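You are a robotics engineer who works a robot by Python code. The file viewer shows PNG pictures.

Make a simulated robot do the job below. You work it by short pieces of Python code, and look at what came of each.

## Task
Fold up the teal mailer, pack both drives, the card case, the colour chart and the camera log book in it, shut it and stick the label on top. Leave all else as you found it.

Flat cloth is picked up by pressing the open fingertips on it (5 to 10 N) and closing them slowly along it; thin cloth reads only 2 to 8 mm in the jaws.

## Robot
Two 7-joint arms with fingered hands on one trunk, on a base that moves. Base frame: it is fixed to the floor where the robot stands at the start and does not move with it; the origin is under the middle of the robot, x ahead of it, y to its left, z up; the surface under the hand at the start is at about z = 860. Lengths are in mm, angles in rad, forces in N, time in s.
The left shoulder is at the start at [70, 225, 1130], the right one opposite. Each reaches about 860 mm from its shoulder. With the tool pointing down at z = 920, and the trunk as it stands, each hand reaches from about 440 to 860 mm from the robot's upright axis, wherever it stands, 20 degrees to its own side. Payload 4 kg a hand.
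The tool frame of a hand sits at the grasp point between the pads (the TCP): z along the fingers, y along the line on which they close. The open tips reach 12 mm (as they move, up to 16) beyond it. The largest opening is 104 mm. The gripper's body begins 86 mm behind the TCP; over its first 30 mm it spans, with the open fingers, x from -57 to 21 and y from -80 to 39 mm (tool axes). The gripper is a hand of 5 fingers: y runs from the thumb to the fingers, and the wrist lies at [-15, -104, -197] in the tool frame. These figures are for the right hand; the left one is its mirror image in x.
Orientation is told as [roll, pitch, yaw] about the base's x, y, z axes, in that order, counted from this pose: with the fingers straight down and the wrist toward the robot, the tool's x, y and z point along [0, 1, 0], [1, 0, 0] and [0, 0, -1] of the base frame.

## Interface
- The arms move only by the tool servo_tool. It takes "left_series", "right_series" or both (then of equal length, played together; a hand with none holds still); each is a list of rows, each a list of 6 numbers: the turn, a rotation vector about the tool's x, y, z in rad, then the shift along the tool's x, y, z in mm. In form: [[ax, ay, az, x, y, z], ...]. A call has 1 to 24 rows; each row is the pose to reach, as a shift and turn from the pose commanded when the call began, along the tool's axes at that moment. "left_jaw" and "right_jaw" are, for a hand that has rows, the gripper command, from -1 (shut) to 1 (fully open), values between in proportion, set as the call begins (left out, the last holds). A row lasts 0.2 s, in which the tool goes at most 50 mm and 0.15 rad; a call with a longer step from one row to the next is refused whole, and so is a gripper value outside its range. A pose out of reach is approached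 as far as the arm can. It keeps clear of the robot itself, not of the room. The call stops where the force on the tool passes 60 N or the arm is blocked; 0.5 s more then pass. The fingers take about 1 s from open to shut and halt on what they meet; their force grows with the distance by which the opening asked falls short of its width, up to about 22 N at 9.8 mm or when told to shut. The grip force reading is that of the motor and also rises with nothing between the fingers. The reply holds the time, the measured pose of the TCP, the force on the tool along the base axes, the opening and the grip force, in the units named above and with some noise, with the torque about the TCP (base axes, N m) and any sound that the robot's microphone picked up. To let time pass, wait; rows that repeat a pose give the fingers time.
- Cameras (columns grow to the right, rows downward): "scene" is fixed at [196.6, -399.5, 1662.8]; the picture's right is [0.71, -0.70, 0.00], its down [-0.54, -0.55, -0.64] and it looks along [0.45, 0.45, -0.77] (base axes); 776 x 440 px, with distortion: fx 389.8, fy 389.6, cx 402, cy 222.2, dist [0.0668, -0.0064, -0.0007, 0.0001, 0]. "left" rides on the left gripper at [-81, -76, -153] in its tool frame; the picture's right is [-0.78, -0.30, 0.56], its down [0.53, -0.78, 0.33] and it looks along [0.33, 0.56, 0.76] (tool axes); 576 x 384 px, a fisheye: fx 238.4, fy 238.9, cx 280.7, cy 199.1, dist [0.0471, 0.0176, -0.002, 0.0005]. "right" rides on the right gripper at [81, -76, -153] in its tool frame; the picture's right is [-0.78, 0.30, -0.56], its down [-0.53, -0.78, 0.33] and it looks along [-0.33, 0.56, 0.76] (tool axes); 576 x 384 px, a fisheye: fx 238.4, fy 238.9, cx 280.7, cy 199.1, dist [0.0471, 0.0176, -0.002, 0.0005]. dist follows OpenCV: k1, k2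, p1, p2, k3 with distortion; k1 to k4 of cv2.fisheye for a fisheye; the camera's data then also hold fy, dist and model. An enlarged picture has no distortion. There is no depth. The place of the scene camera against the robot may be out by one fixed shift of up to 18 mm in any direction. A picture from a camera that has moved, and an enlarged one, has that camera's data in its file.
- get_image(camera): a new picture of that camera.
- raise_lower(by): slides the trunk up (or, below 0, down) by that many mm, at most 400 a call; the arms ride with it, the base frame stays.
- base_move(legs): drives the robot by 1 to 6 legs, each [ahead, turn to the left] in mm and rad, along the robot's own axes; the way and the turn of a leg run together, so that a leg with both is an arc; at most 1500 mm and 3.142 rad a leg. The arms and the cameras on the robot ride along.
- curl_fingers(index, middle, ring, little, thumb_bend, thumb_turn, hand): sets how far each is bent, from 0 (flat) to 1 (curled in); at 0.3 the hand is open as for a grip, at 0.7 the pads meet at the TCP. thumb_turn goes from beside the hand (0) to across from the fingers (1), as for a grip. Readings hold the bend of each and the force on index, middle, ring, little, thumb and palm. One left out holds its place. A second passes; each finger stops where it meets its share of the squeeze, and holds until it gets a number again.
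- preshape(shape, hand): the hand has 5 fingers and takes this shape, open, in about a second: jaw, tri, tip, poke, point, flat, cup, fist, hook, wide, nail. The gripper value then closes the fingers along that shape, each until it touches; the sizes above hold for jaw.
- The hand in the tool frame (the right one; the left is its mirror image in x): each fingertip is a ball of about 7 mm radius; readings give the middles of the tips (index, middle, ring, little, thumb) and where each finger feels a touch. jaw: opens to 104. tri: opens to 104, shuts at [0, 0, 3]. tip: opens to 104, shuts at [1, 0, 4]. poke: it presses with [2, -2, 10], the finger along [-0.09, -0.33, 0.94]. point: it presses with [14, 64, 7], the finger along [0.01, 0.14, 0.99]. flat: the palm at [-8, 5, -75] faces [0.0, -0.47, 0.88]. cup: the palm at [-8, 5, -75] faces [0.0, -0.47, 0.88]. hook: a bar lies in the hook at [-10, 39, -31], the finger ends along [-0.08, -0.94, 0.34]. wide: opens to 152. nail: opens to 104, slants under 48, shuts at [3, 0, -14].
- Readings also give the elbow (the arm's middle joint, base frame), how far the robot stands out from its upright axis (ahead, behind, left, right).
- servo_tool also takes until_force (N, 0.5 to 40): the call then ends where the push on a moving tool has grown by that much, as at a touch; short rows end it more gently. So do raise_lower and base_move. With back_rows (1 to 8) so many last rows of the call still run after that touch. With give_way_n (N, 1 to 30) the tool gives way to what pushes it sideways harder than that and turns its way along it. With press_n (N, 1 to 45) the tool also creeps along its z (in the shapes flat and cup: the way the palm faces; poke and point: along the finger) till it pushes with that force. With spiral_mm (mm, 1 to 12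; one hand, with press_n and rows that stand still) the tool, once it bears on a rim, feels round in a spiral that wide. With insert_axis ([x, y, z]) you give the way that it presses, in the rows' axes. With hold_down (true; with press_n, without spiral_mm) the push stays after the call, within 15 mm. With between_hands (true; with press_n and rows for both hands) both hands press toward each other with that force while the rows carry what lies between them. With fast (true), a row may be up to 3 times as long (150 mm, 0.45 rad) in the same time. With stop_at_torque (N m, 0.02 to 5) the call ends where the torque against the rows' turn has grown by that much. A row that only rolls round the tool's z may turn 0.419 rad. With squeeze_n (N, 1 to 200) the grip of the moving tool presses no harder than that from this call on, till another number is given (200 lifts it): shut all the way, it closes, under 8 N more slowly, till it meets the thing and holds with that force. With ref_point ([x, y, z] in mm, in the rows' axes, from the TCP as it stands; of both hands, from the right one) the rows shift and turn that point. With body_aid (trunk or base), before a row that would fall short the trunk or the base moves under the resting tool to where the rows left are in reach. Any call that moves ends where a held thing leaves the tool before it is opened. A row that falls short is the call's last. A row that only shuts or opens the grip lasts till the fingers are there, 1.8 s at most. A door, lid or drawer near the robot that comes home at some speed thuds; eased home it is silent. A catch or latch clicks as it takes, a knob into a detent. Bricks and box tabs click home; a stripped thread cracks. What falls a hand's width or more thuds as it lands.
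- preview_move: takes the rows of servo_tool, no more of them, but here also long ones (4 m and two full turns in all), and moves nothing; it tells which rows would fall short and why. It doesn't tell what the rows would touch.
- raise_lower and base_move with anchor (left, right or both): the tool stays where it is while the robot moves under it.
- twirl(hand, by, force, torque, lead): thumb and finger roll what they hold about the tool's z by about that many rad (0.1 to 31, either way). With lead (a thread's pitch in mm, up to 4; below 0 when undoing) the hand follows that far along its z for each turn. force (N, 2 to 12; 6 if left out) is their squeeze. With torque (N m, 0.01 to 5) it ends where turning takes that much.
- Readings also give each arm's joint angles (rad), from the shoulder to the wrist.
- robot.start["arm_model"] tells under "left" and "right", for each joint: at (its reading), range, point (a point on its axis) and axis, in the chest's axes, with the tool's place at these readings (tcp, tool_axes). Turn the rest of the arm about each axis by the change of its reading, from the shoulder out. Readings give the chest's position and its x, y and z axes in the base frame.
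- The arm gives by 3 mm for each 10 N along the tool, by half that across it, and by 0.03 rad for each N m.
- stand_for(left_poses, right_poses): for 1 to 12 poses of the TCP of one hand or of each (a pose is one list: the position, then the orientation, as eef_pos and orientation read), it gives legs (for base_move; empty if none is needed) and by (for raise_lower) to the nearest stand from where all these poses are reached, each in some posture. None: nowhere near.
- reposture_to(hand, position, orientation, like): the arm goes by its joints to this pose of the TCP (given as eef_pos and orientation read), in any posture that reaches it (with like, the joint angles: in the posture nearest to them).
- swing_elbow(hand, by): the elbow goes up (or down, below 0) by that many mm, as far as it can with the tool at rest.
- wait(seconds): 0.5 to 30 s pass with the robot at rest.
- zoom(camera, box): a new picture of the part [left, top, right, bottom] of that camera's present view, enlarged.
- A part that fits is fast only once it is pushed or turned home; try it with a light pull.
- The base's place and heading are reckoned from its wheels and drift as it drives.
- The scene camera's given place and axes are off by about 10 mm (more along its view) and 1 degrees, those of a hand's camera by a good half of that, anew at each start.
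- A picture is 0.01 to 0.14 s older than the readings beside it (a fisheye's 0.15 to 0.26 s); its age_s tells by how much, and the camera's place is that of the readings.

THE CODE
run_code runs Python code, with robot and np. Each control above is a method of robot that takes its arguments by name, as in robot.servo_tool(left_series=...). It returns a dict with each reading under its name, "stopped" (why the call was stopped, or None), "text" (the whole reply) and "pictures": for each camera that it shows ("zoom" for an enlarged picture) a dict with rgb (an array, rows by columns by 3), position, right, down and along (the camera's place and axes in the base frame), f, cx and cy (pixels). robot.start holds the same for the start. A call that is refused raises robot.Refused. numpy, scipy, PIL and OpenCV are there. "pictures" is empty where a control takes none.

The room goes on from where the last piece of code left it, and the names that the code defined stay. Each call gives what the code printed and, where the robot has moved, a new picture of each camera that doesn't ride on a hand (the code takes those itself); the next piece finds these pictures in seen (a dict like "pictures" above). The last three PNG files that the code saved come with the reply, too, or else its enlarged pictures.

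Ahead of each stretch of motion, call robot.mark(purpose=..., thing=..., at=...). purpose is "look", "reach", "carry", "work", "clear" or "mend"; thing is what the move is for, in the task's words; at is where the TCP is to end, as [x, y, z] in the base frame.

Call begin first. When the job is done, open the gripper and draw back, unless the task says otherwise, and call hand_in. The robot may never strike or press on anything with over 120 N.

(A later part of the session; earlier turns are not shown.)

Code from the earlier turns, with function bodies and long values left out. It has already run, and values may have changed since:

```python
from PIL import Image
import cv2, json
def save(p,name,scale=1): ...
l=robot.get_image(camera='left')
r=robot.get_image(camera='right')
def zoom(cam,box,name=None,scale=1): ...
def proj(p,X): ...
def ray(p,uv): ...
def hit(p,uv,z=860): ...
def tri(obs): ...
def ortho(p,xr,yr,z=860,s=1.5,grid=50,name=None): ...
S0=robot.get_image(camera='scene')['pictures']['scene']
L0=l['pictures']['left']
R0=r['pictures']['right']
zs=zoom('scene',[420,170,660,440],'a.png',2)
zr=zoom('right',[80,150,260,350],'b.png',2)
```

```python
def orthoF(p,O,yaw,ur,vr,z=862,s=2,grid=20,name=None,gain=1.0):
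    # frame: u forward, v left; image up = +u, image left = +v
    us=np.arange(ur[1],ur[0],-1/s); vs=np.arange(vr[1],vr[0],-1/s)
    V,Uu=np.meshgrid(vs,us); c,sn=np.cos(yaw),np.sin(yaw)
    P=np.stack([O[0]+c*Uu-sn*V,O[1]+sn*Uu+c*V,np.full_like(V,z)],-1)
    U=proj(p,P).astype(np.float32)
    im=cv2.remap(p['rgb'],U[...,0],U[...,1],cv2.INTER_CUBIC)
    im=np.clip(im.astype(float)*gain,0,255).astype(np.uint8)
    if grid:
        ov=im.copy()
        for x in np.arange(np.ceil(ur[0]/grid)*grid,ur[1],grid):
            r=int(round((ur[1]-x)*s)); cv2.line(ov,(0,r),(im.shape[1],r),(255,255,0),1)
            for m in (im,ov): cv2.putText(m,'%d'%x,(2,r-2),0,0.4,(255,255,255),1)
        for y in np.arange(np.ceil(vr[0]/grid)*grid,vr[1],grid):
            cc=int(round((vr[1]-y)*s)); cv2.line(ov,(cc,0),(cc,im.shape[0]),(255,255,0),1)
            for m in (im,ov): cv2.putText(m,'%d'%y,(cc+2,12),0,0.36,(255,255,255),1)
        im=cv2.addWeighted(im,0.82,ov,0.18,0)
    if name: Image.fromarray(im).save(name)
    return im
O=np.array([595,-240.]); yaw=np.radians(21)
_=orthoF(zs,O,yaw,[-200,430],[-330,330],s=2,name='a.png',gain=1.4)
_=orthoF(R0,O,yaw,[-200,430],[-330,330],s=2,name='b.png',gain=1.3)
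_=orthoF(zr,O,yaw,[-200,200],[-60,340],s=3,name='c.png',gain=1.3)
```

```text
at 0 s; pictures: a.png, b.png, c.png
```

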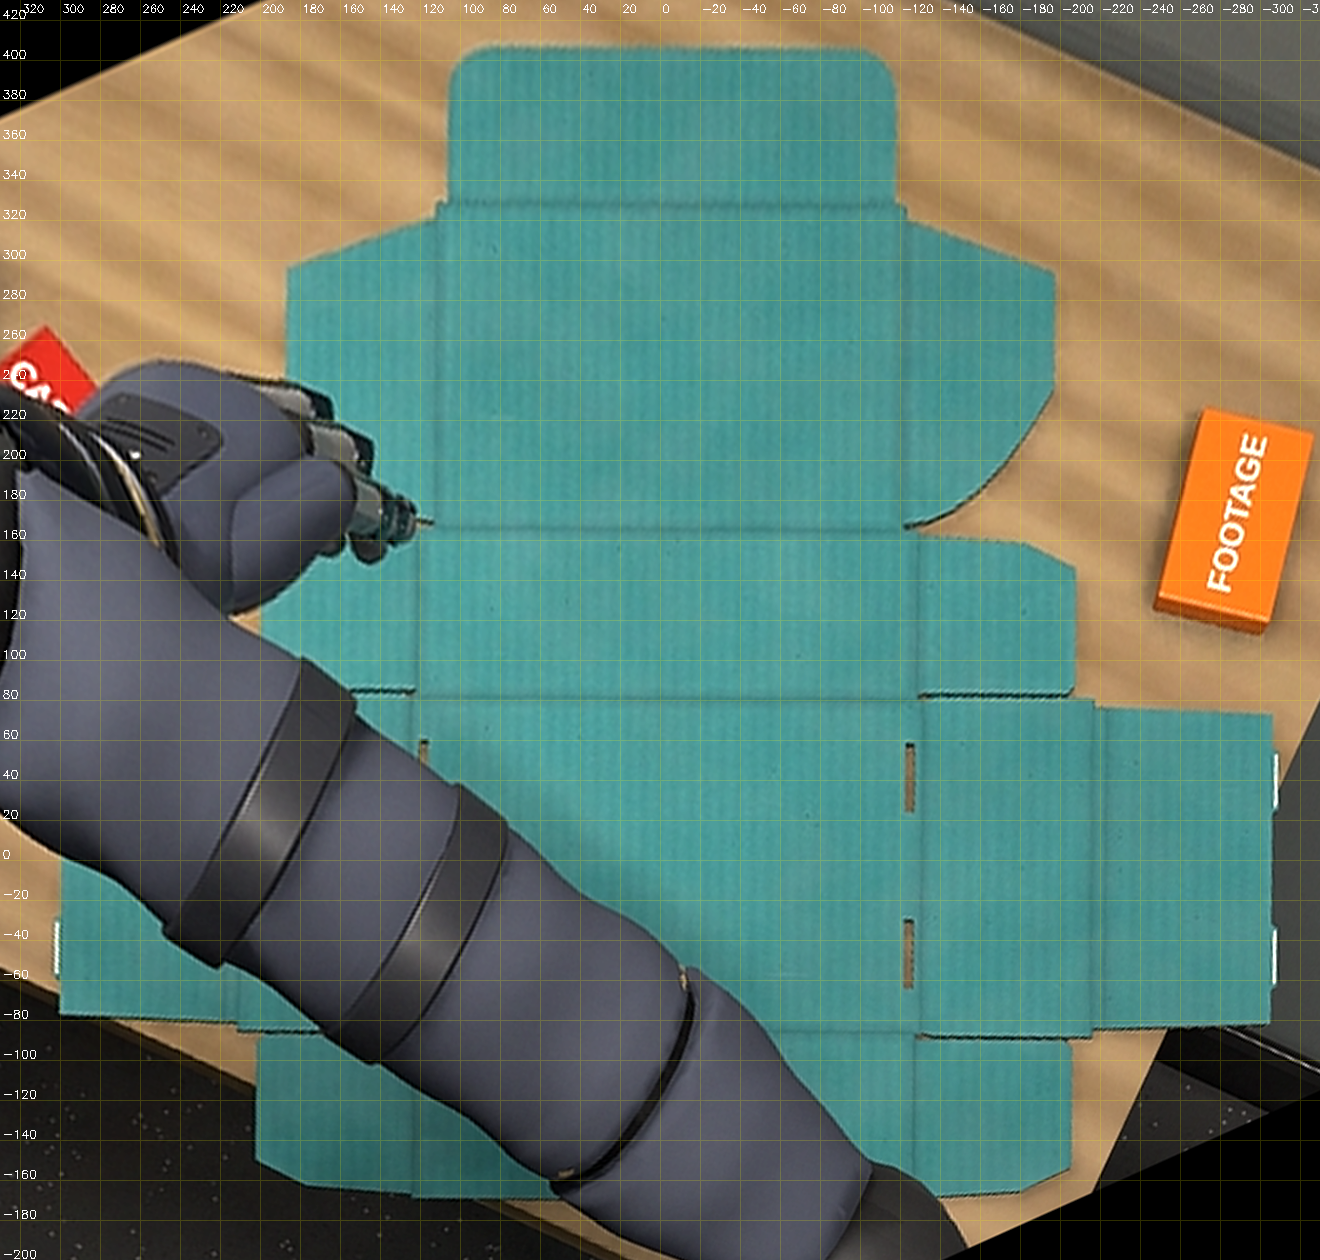

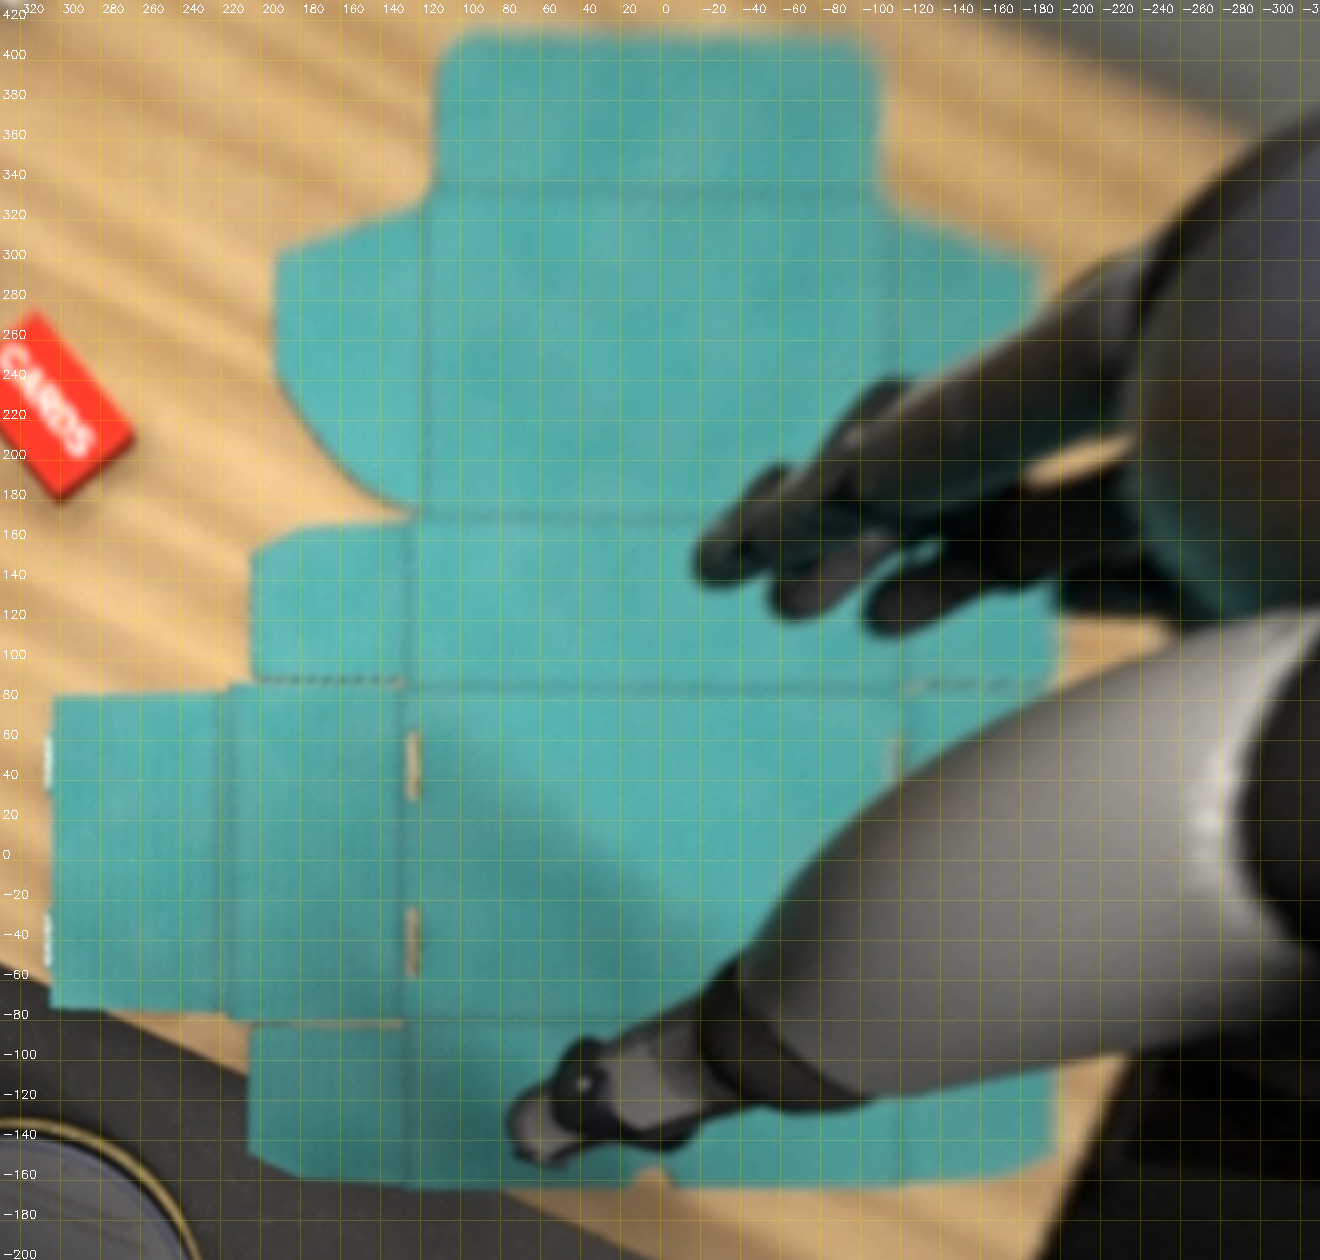

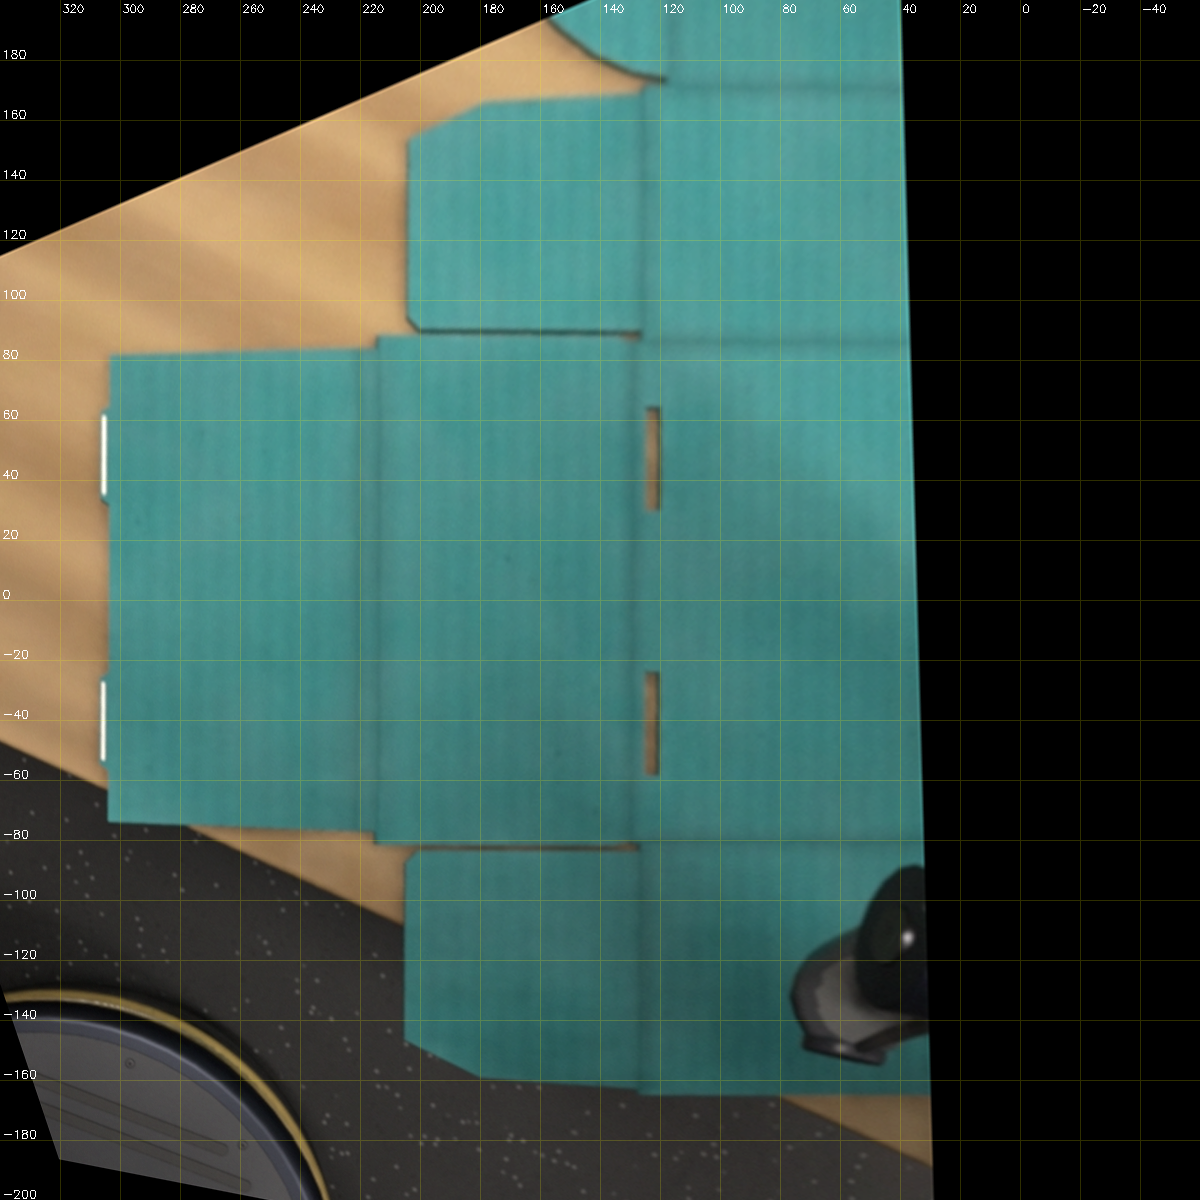

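```python
_=zoom('right',[300,250,500,384],'a.png',1.5)
_=zoom('scene',[400,300,776,440],'b.png',1.8)
_=zoom('scene',[210,90,330,190],'c.png',2)
```

```text
at 0 s; pictures: a.png, b.png, c.png
```

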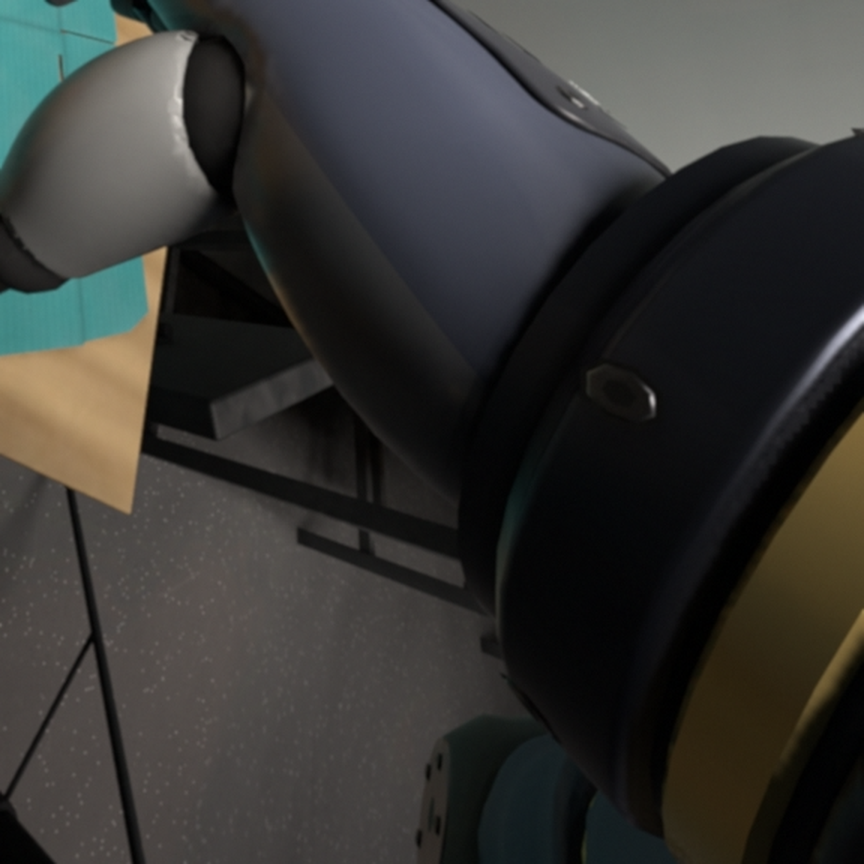

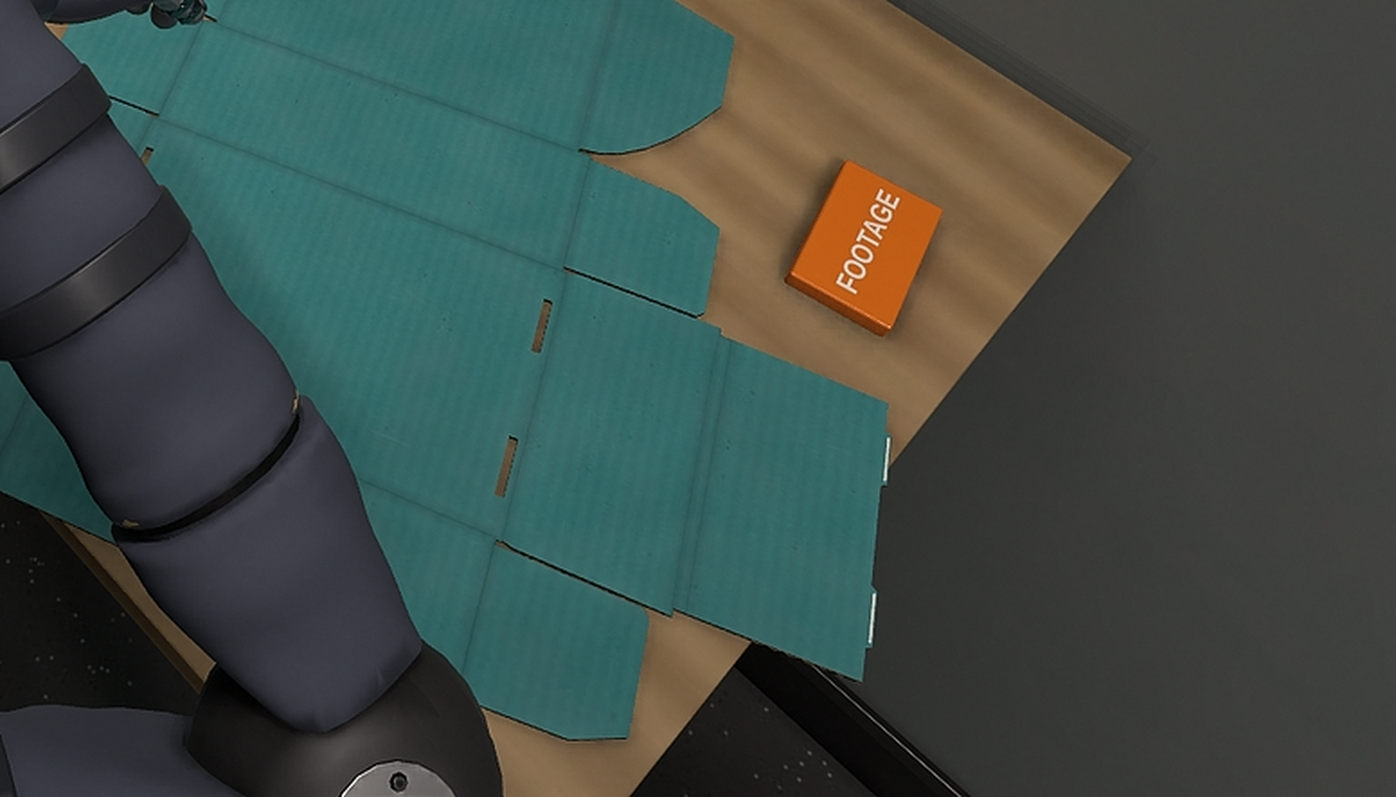

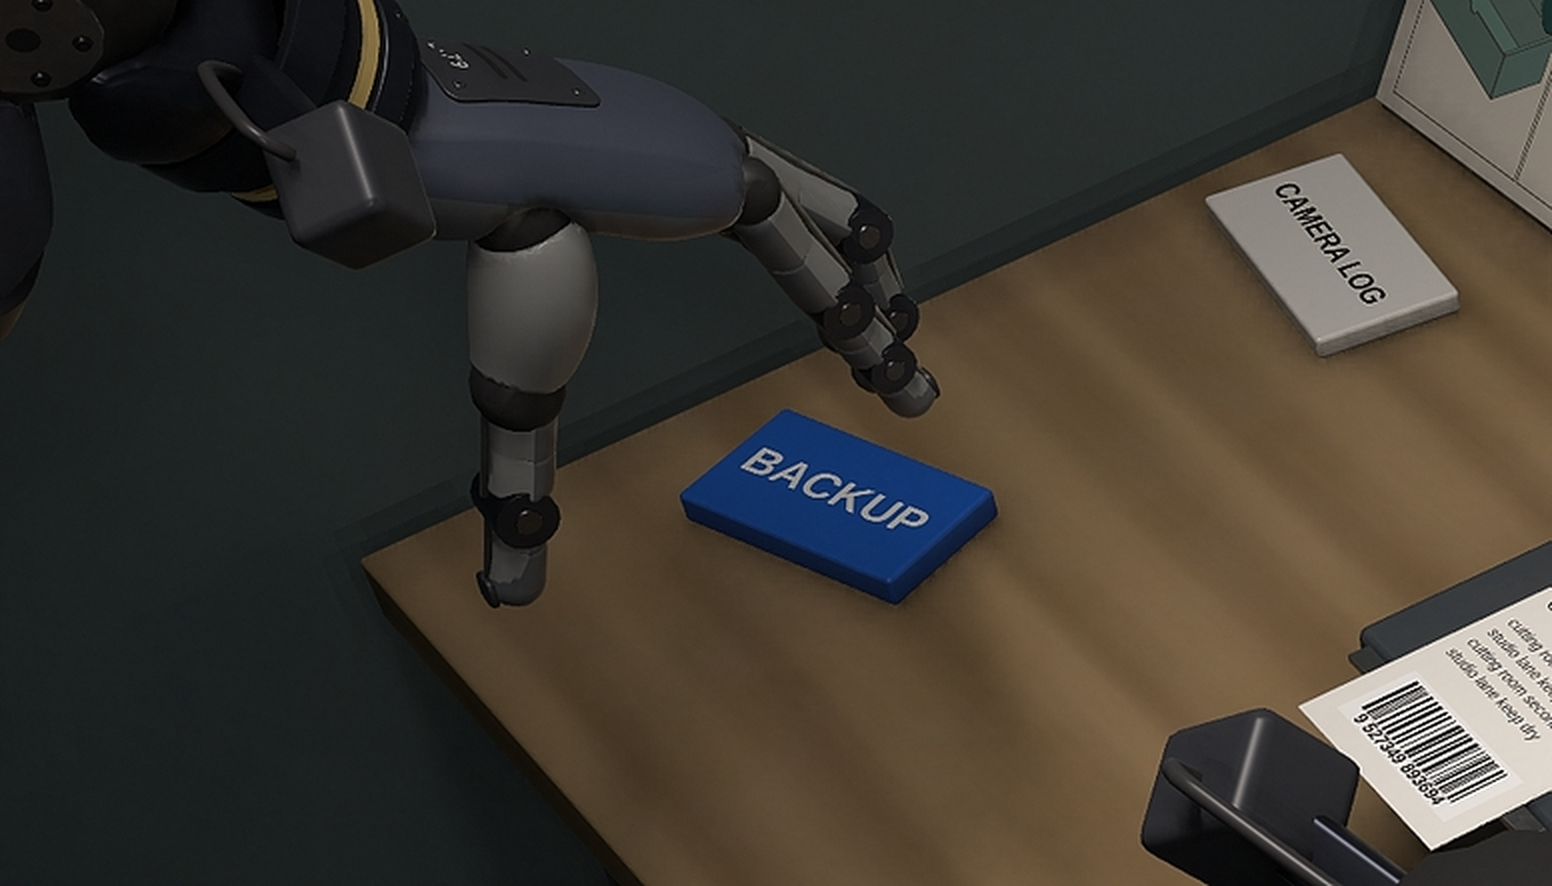

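```python
zl1=zoom('left',[295,55,455,175],'a.png',1.3)
zr3=zoom('right',[30,5,180,130],'b.png',1.3)
zs2=zoom('scene',[305,135,415,215],'c.png',2)
```

```text
at 0 s; pictures: a.png, b.png, c.png
```

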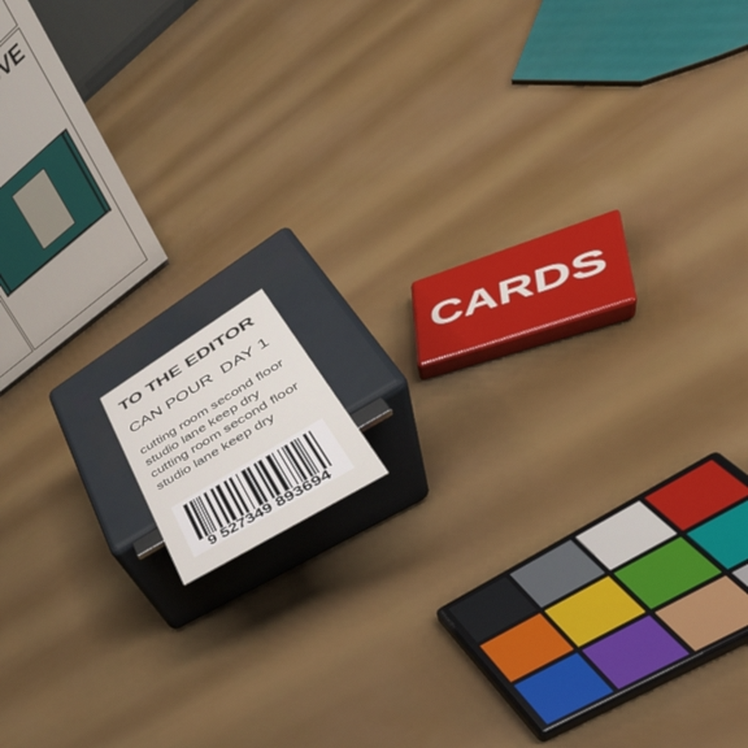

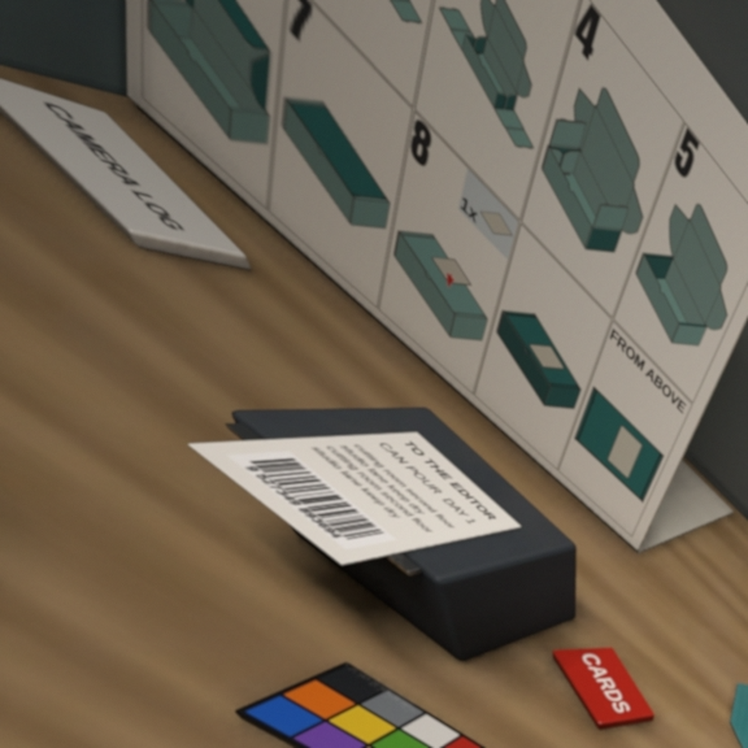

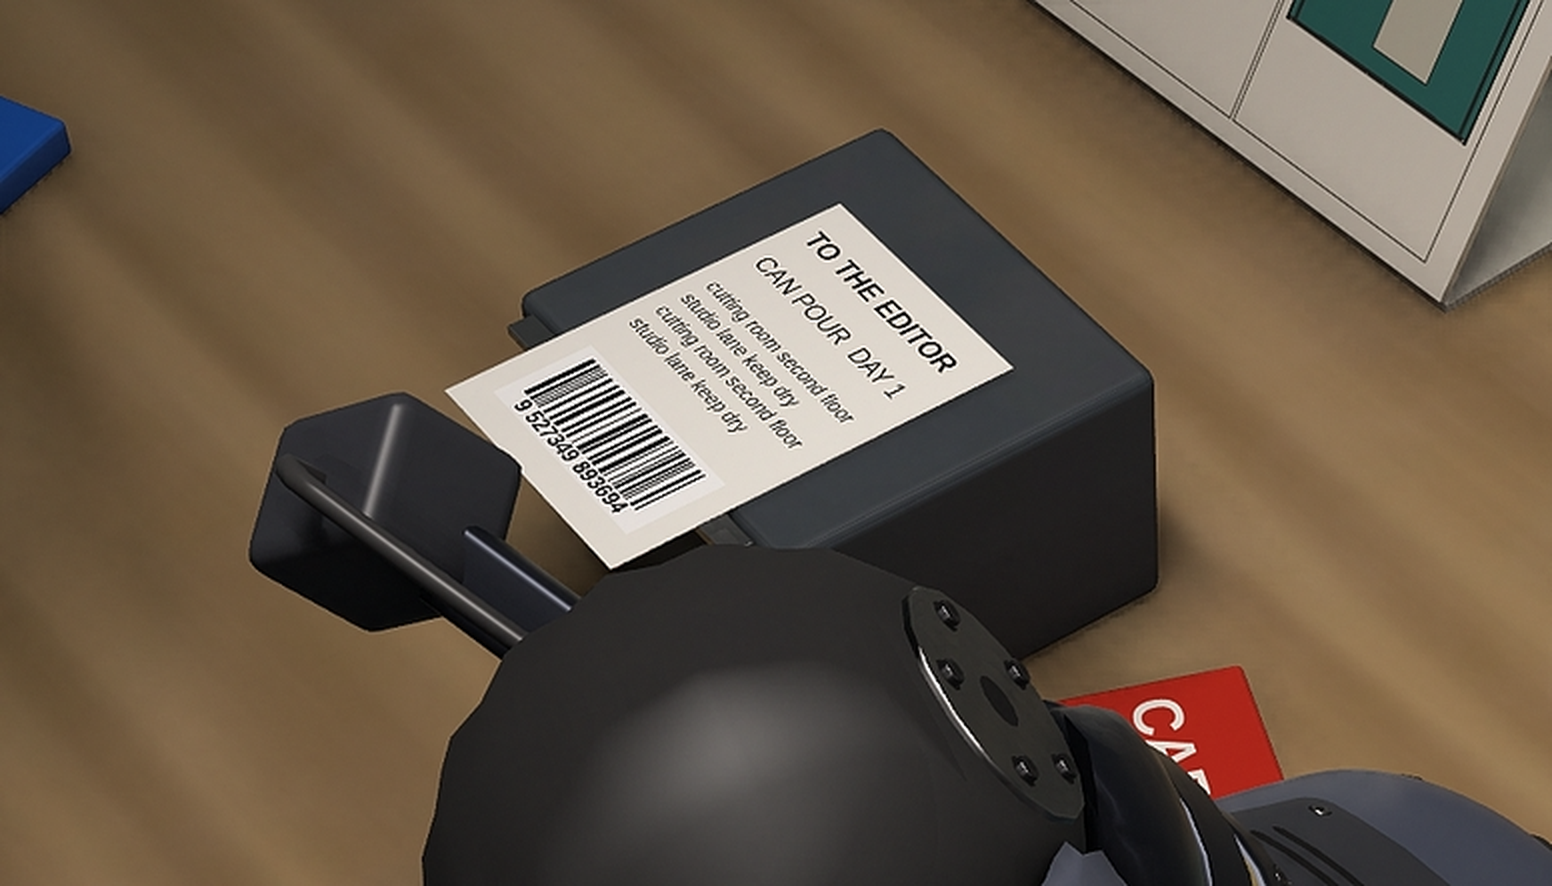

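```python
a=orthoF(R0,[0,0],0,[-600,1300],[-1800,700],z=0,s=0.55,grid=100,name='a.png',gain=2.0)
b=orthoF(S0,[0,0],0,[-600,1300],[-1300,1200],z=0,s=0.55,grid=100,name='b.png',gain=2.5)
_=zoom('right',[280,320,420,384],'c.png',2)
```

```text
at 0 s; pictures: a.png, b.png, c.png
```

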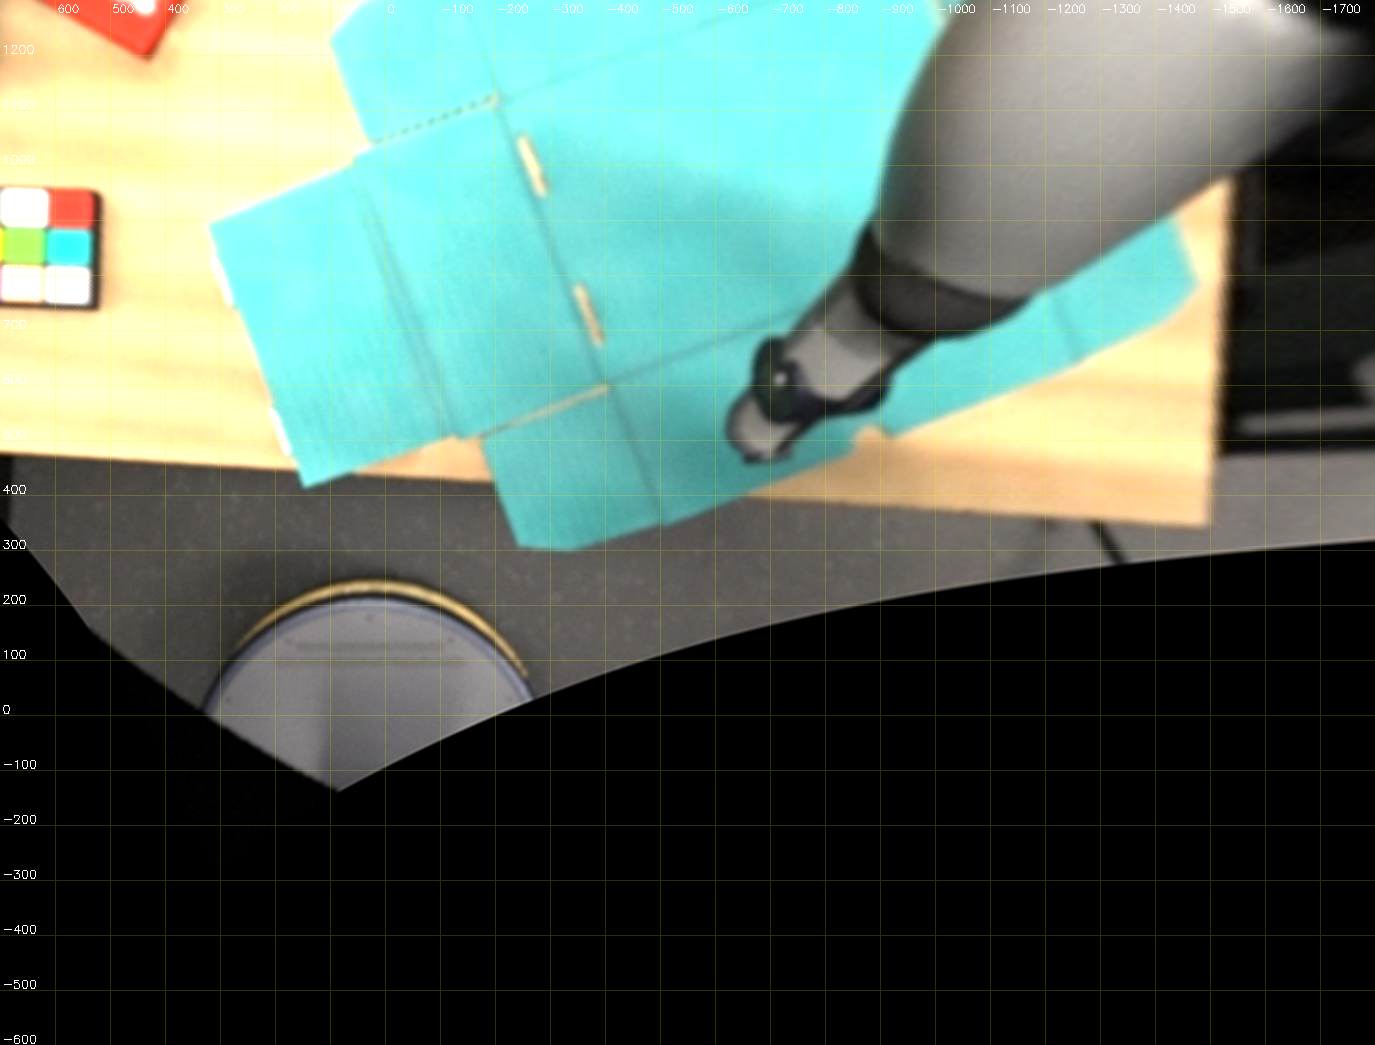

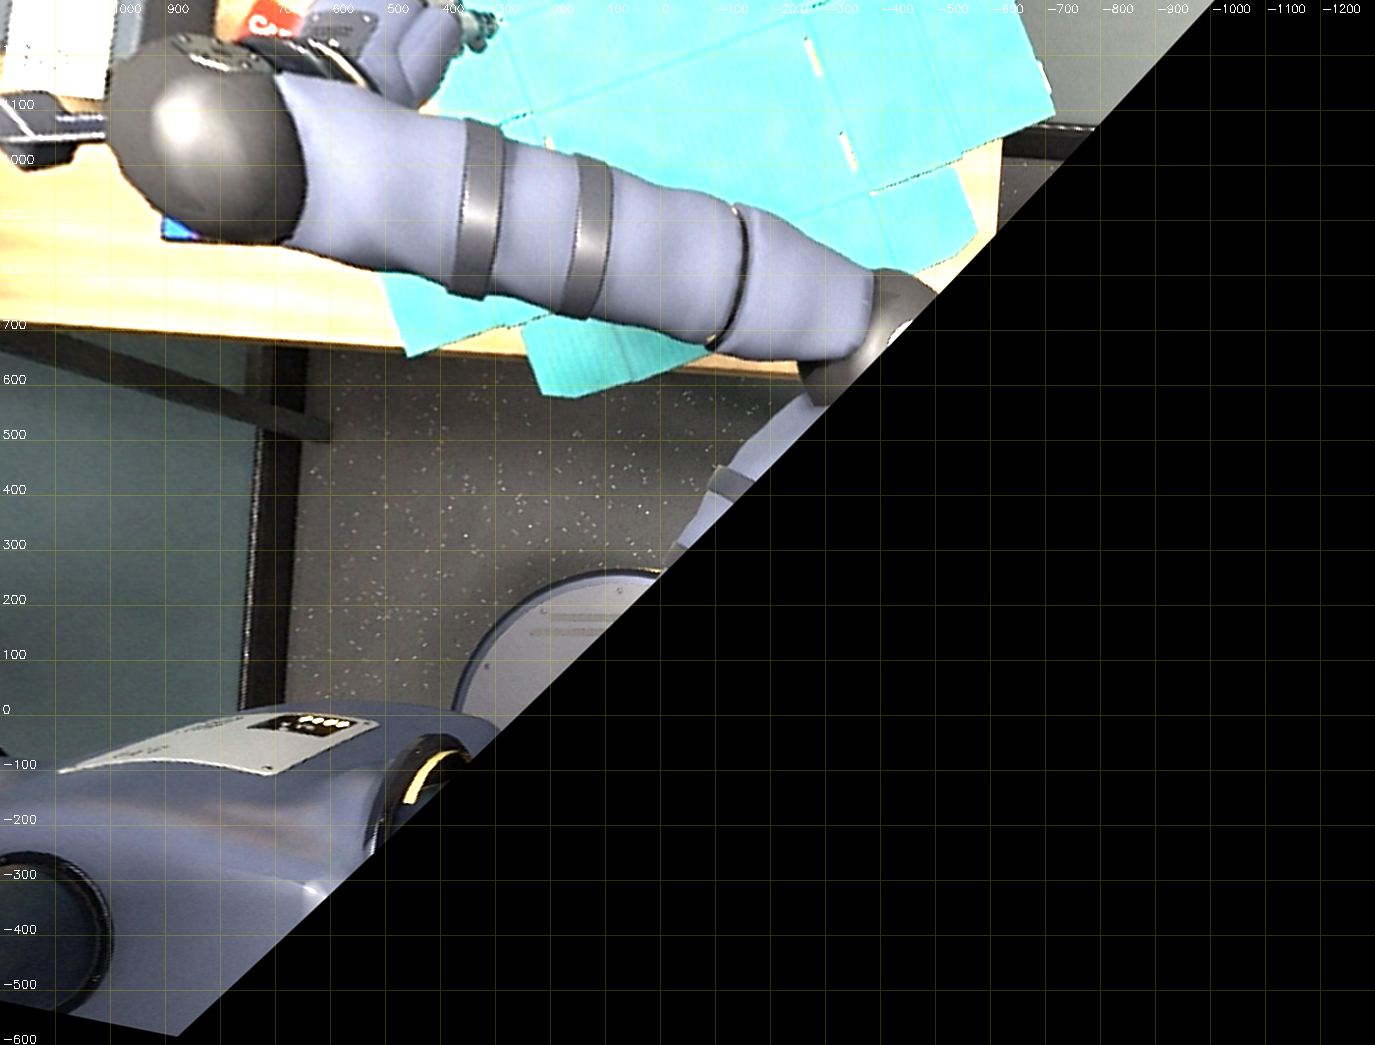

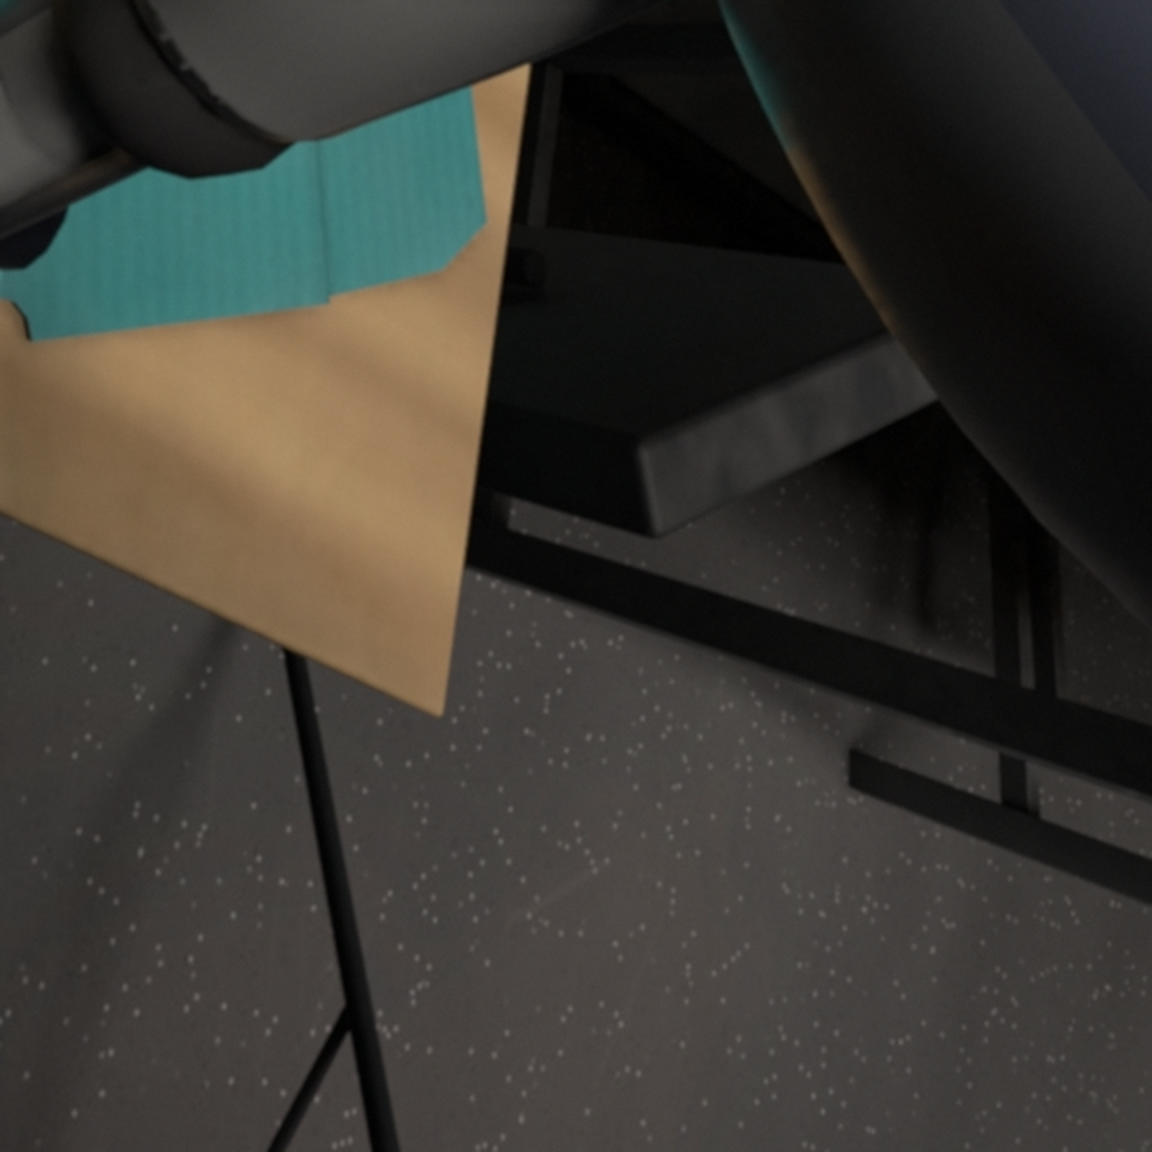

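```python
zf=zoom('right',[200,360,460,384],'a.png',2)
a=orthoF(zf,[0,0],0,[-800,900],[-2200,300],z=0,s=0.55,grid=100,name='b.png',gain=2.0)
print({k:v for k,v in zf.items() if k!='rgb'})
```

```text
{'position': array([ 418.3,  -37.9, 1238. ]), 'right': array([ 0.2948, -0.7763,  0.5572]), 'down': array([-0.7776, -0.5339, -0.3322]), 'along': array([ 0.5554, -0.3352, -0.7611]), 'f': 373.7, 'cx': 158.2, 'cy': -73.4, 'age_s': 0.236}
at 0 s; pictures: a.png, b.png
```

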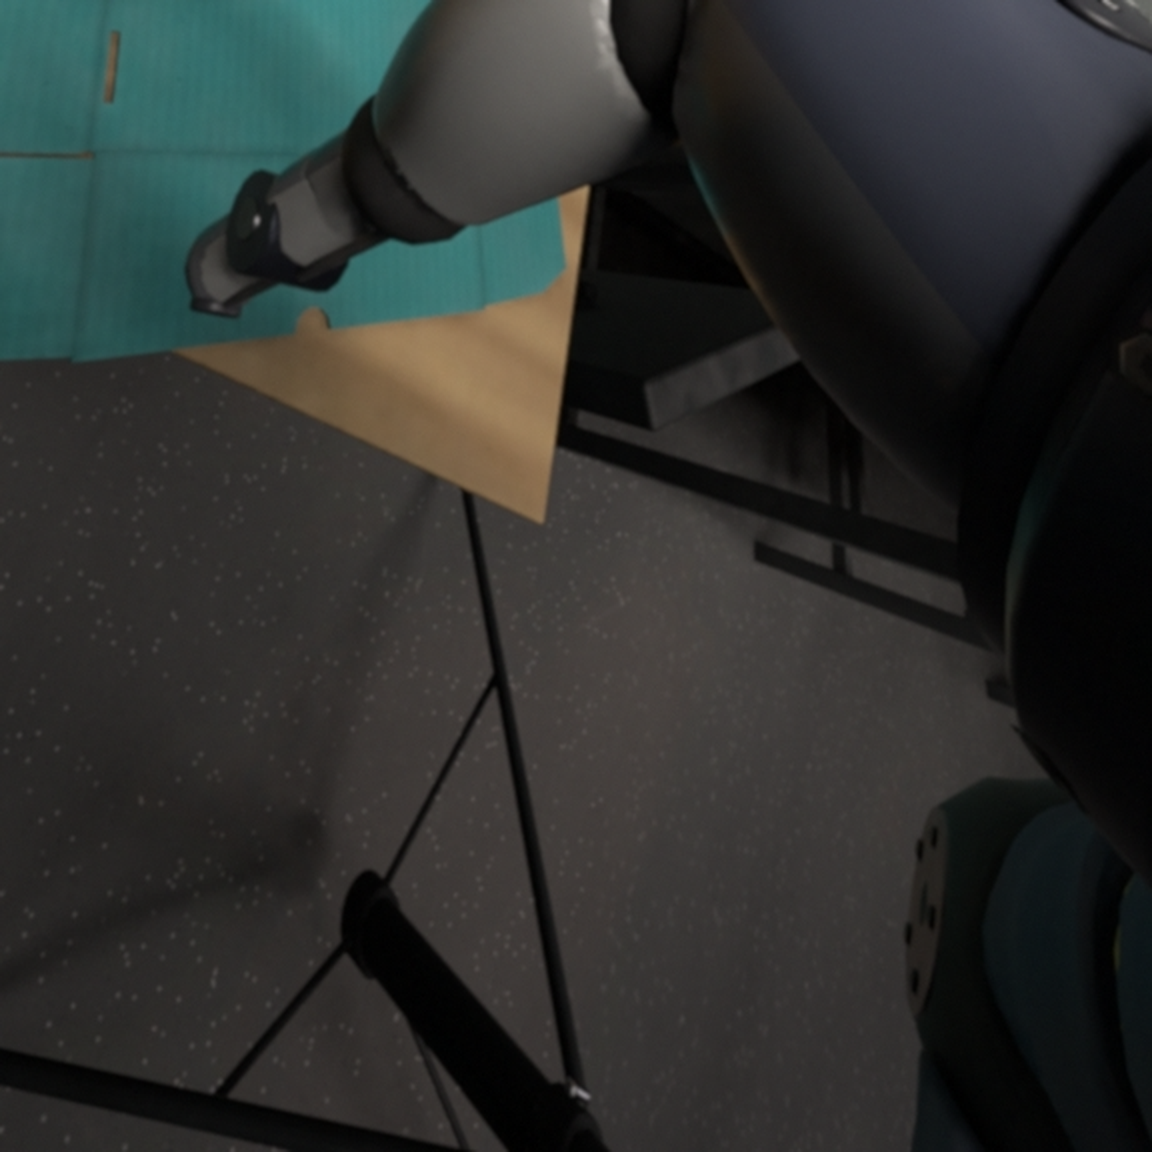

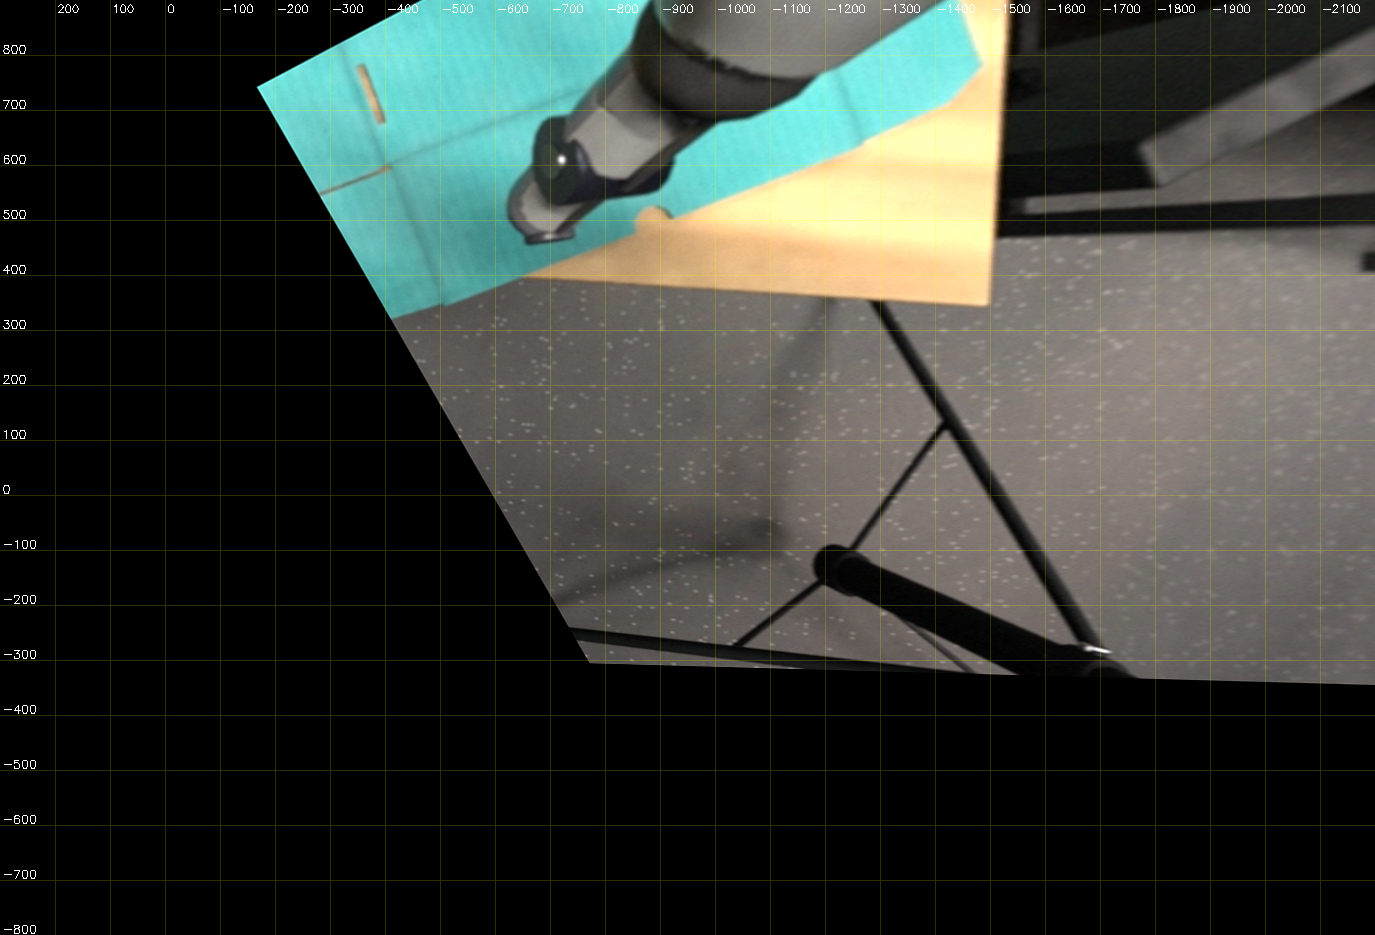

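```python
from scipy.spatial.transform import Rotation as Rot, Slerp
from scipy.optimize import least_squares
AM=robot.start['arm_model']
R00=np.array([[0,1,0],[1,0,0],[0,0,-1.]]).T
def RPY(r,p,y): return Rot.from_euler('xyz',[r,p,y]).as_matrix()@R00
def toRPY(R): return Rot.from_matrix(R@R00.T).as_euler('xyz')
def rv(a): 
    a=np.asarray(a,float); t=np.linalg.norm(a)
    if t<1e-12: return np.eye(3)
    k=a/t; K=np.array([[0,-k[2],k[1]],[k[2],0,-k[0]],[-k[1],k[0],0]]); return np.eye(3)+np.sin(t)*K+(1-np.cos(t))*K@K
def Rx(d): return rv([np.radians(d),0,0])
def Ry(d): return rv([0,np.radians(d),0])
def Rz(d): return rv([0,0,np.radians(d)])
def fk(h,q):
    m=AM[h]; R=np.eye(3); t=np.zeros(3); pts=[]; axs=[]
    for i in range(7):
        a=np.array(m['axis'][i]); a/=np.linalg.norm(a); p=np.array(m['point'][i])
        pts.append(R@p+t); axs.append(R@a)
        Ri=rv(a*(q[i]-m['at'][i])); t=R@(p-Ri@p)+t; R=R@Ri
    return R@np.array(m['tcp'])+t, R@np.array(m['tool_axes']).T, np.array(pts), np.array(axs)
def ik(h,p,R,q0,it=80):
    lo,hi=np.array(AM[h]['range']).T; lo=lo+0.04; hi=hi-0.04; q=np.clip(np.array(q0,float),lo,hi); mid=(lo+hi)/2
    for k in range(it):
        pp,RR,pts,axs=fk(h,q)
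        e=np.r_[(p-pp)/300,Rot.from_matrix(R@RR.T).as_rotvec()]
        J=np.vstack([np.cross(axs,pp-pts).T/300,axs.T])
        Ji=J.T@np.linalg.inv(J@J.T+1e-3*np.eye(6))
        g=-((q-mid)/(hi-lo)*2)**3*0.15*(k<it-15)
        dq=Ji@e+(np.eye(7)-Ji@J)@g
        dq*=min(1,0.3/max(1e-9,np.abs(dq).max())); q=np.clip(q+dq,lo,hi)
    pp,RR,pts,axs=fk(h,q)
    return q,np.linalg.norm(p-pp),np.linalg.norm(Rot.from_matrix(R@RR.T).as_rotvec()),pts
st=robot.start
for h in ('left','right'):
    p,R,pts,_=fk(h,st[h+'_joint angles']); print(p+st['chest position'],toRPY(R),np.linalg.norm(pts[3]-pts[1]),np.linalg.norm(pts[5]-pts[3]))
# hand joints from the scene zoom of the left hand
zh=zoom('scene',[210,90,330,190])
pL=np.array(st['left_eef_pos']); RL=RPY(*st['left_orientation'])
for n,t in zip('imrlt',st['left_fingertips']): print(n,proj(zh,pL+RL@np.array(t))*2)
print('cam',proj(zh,pL+RL@np.array([-81,-76,-153]))*2,'wrist',proj(zh,pL+RL@np.array([15,-104,-197]))*2)
for n,t in zip('imrlt',st['left_fingertips']): print(n,proj(L0,pL+RL@np.array(t))*2)
pR=np.array(st['right_eef_pos']); RR=RPY(*st['right_orientation'])
for n,t in zip('imrlt',st['right_fingertips']): print(n,proj(R0,pR+RR@np.array(t))*2)
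_=zoom('left',[170,130,330,350],'a.png',2)
_=zoom('right',[230,130,400,350],'b.png',2)
```

```text
[ 490.93249988  362.71138258 1051.41530608] [-3.19353075e-04  7.91921639e-05  1.60612257e-03] 330.6329982295993 310.6327428691062
[ 493.87160878 -121.18348829 1086.58174458] [ 7.90196765e-05  8.33282645e-04 -2.04882031e-03] 330.5850112027468 310.71113612554245
i [927.88632045 412.04352703]
m [899.42567407 384.26334148]
r [861.74069038 347.10227036]
l [809.78809004 272.93379761]
t [545.64251836 589.61779629]
cam [452.5621512 259.9547407] wrist [ 44.92166158 -43.43021316]
i [535.08282859 369.88829797]
m [508.20589301 387.01552938]
r [477.1956159  404.12602046]
l [428.76455961 411.49297991]
t [607.91713017 628.93252032]
i [591.49256879 374.63088783]
m [616.88155641 393.16897497]
r [647.56885013 408.86508252]
l [698.20395157 415.68701669]
t [515.08277058 635.73124135]
at 0 s; pictures: a.png, b.png
```

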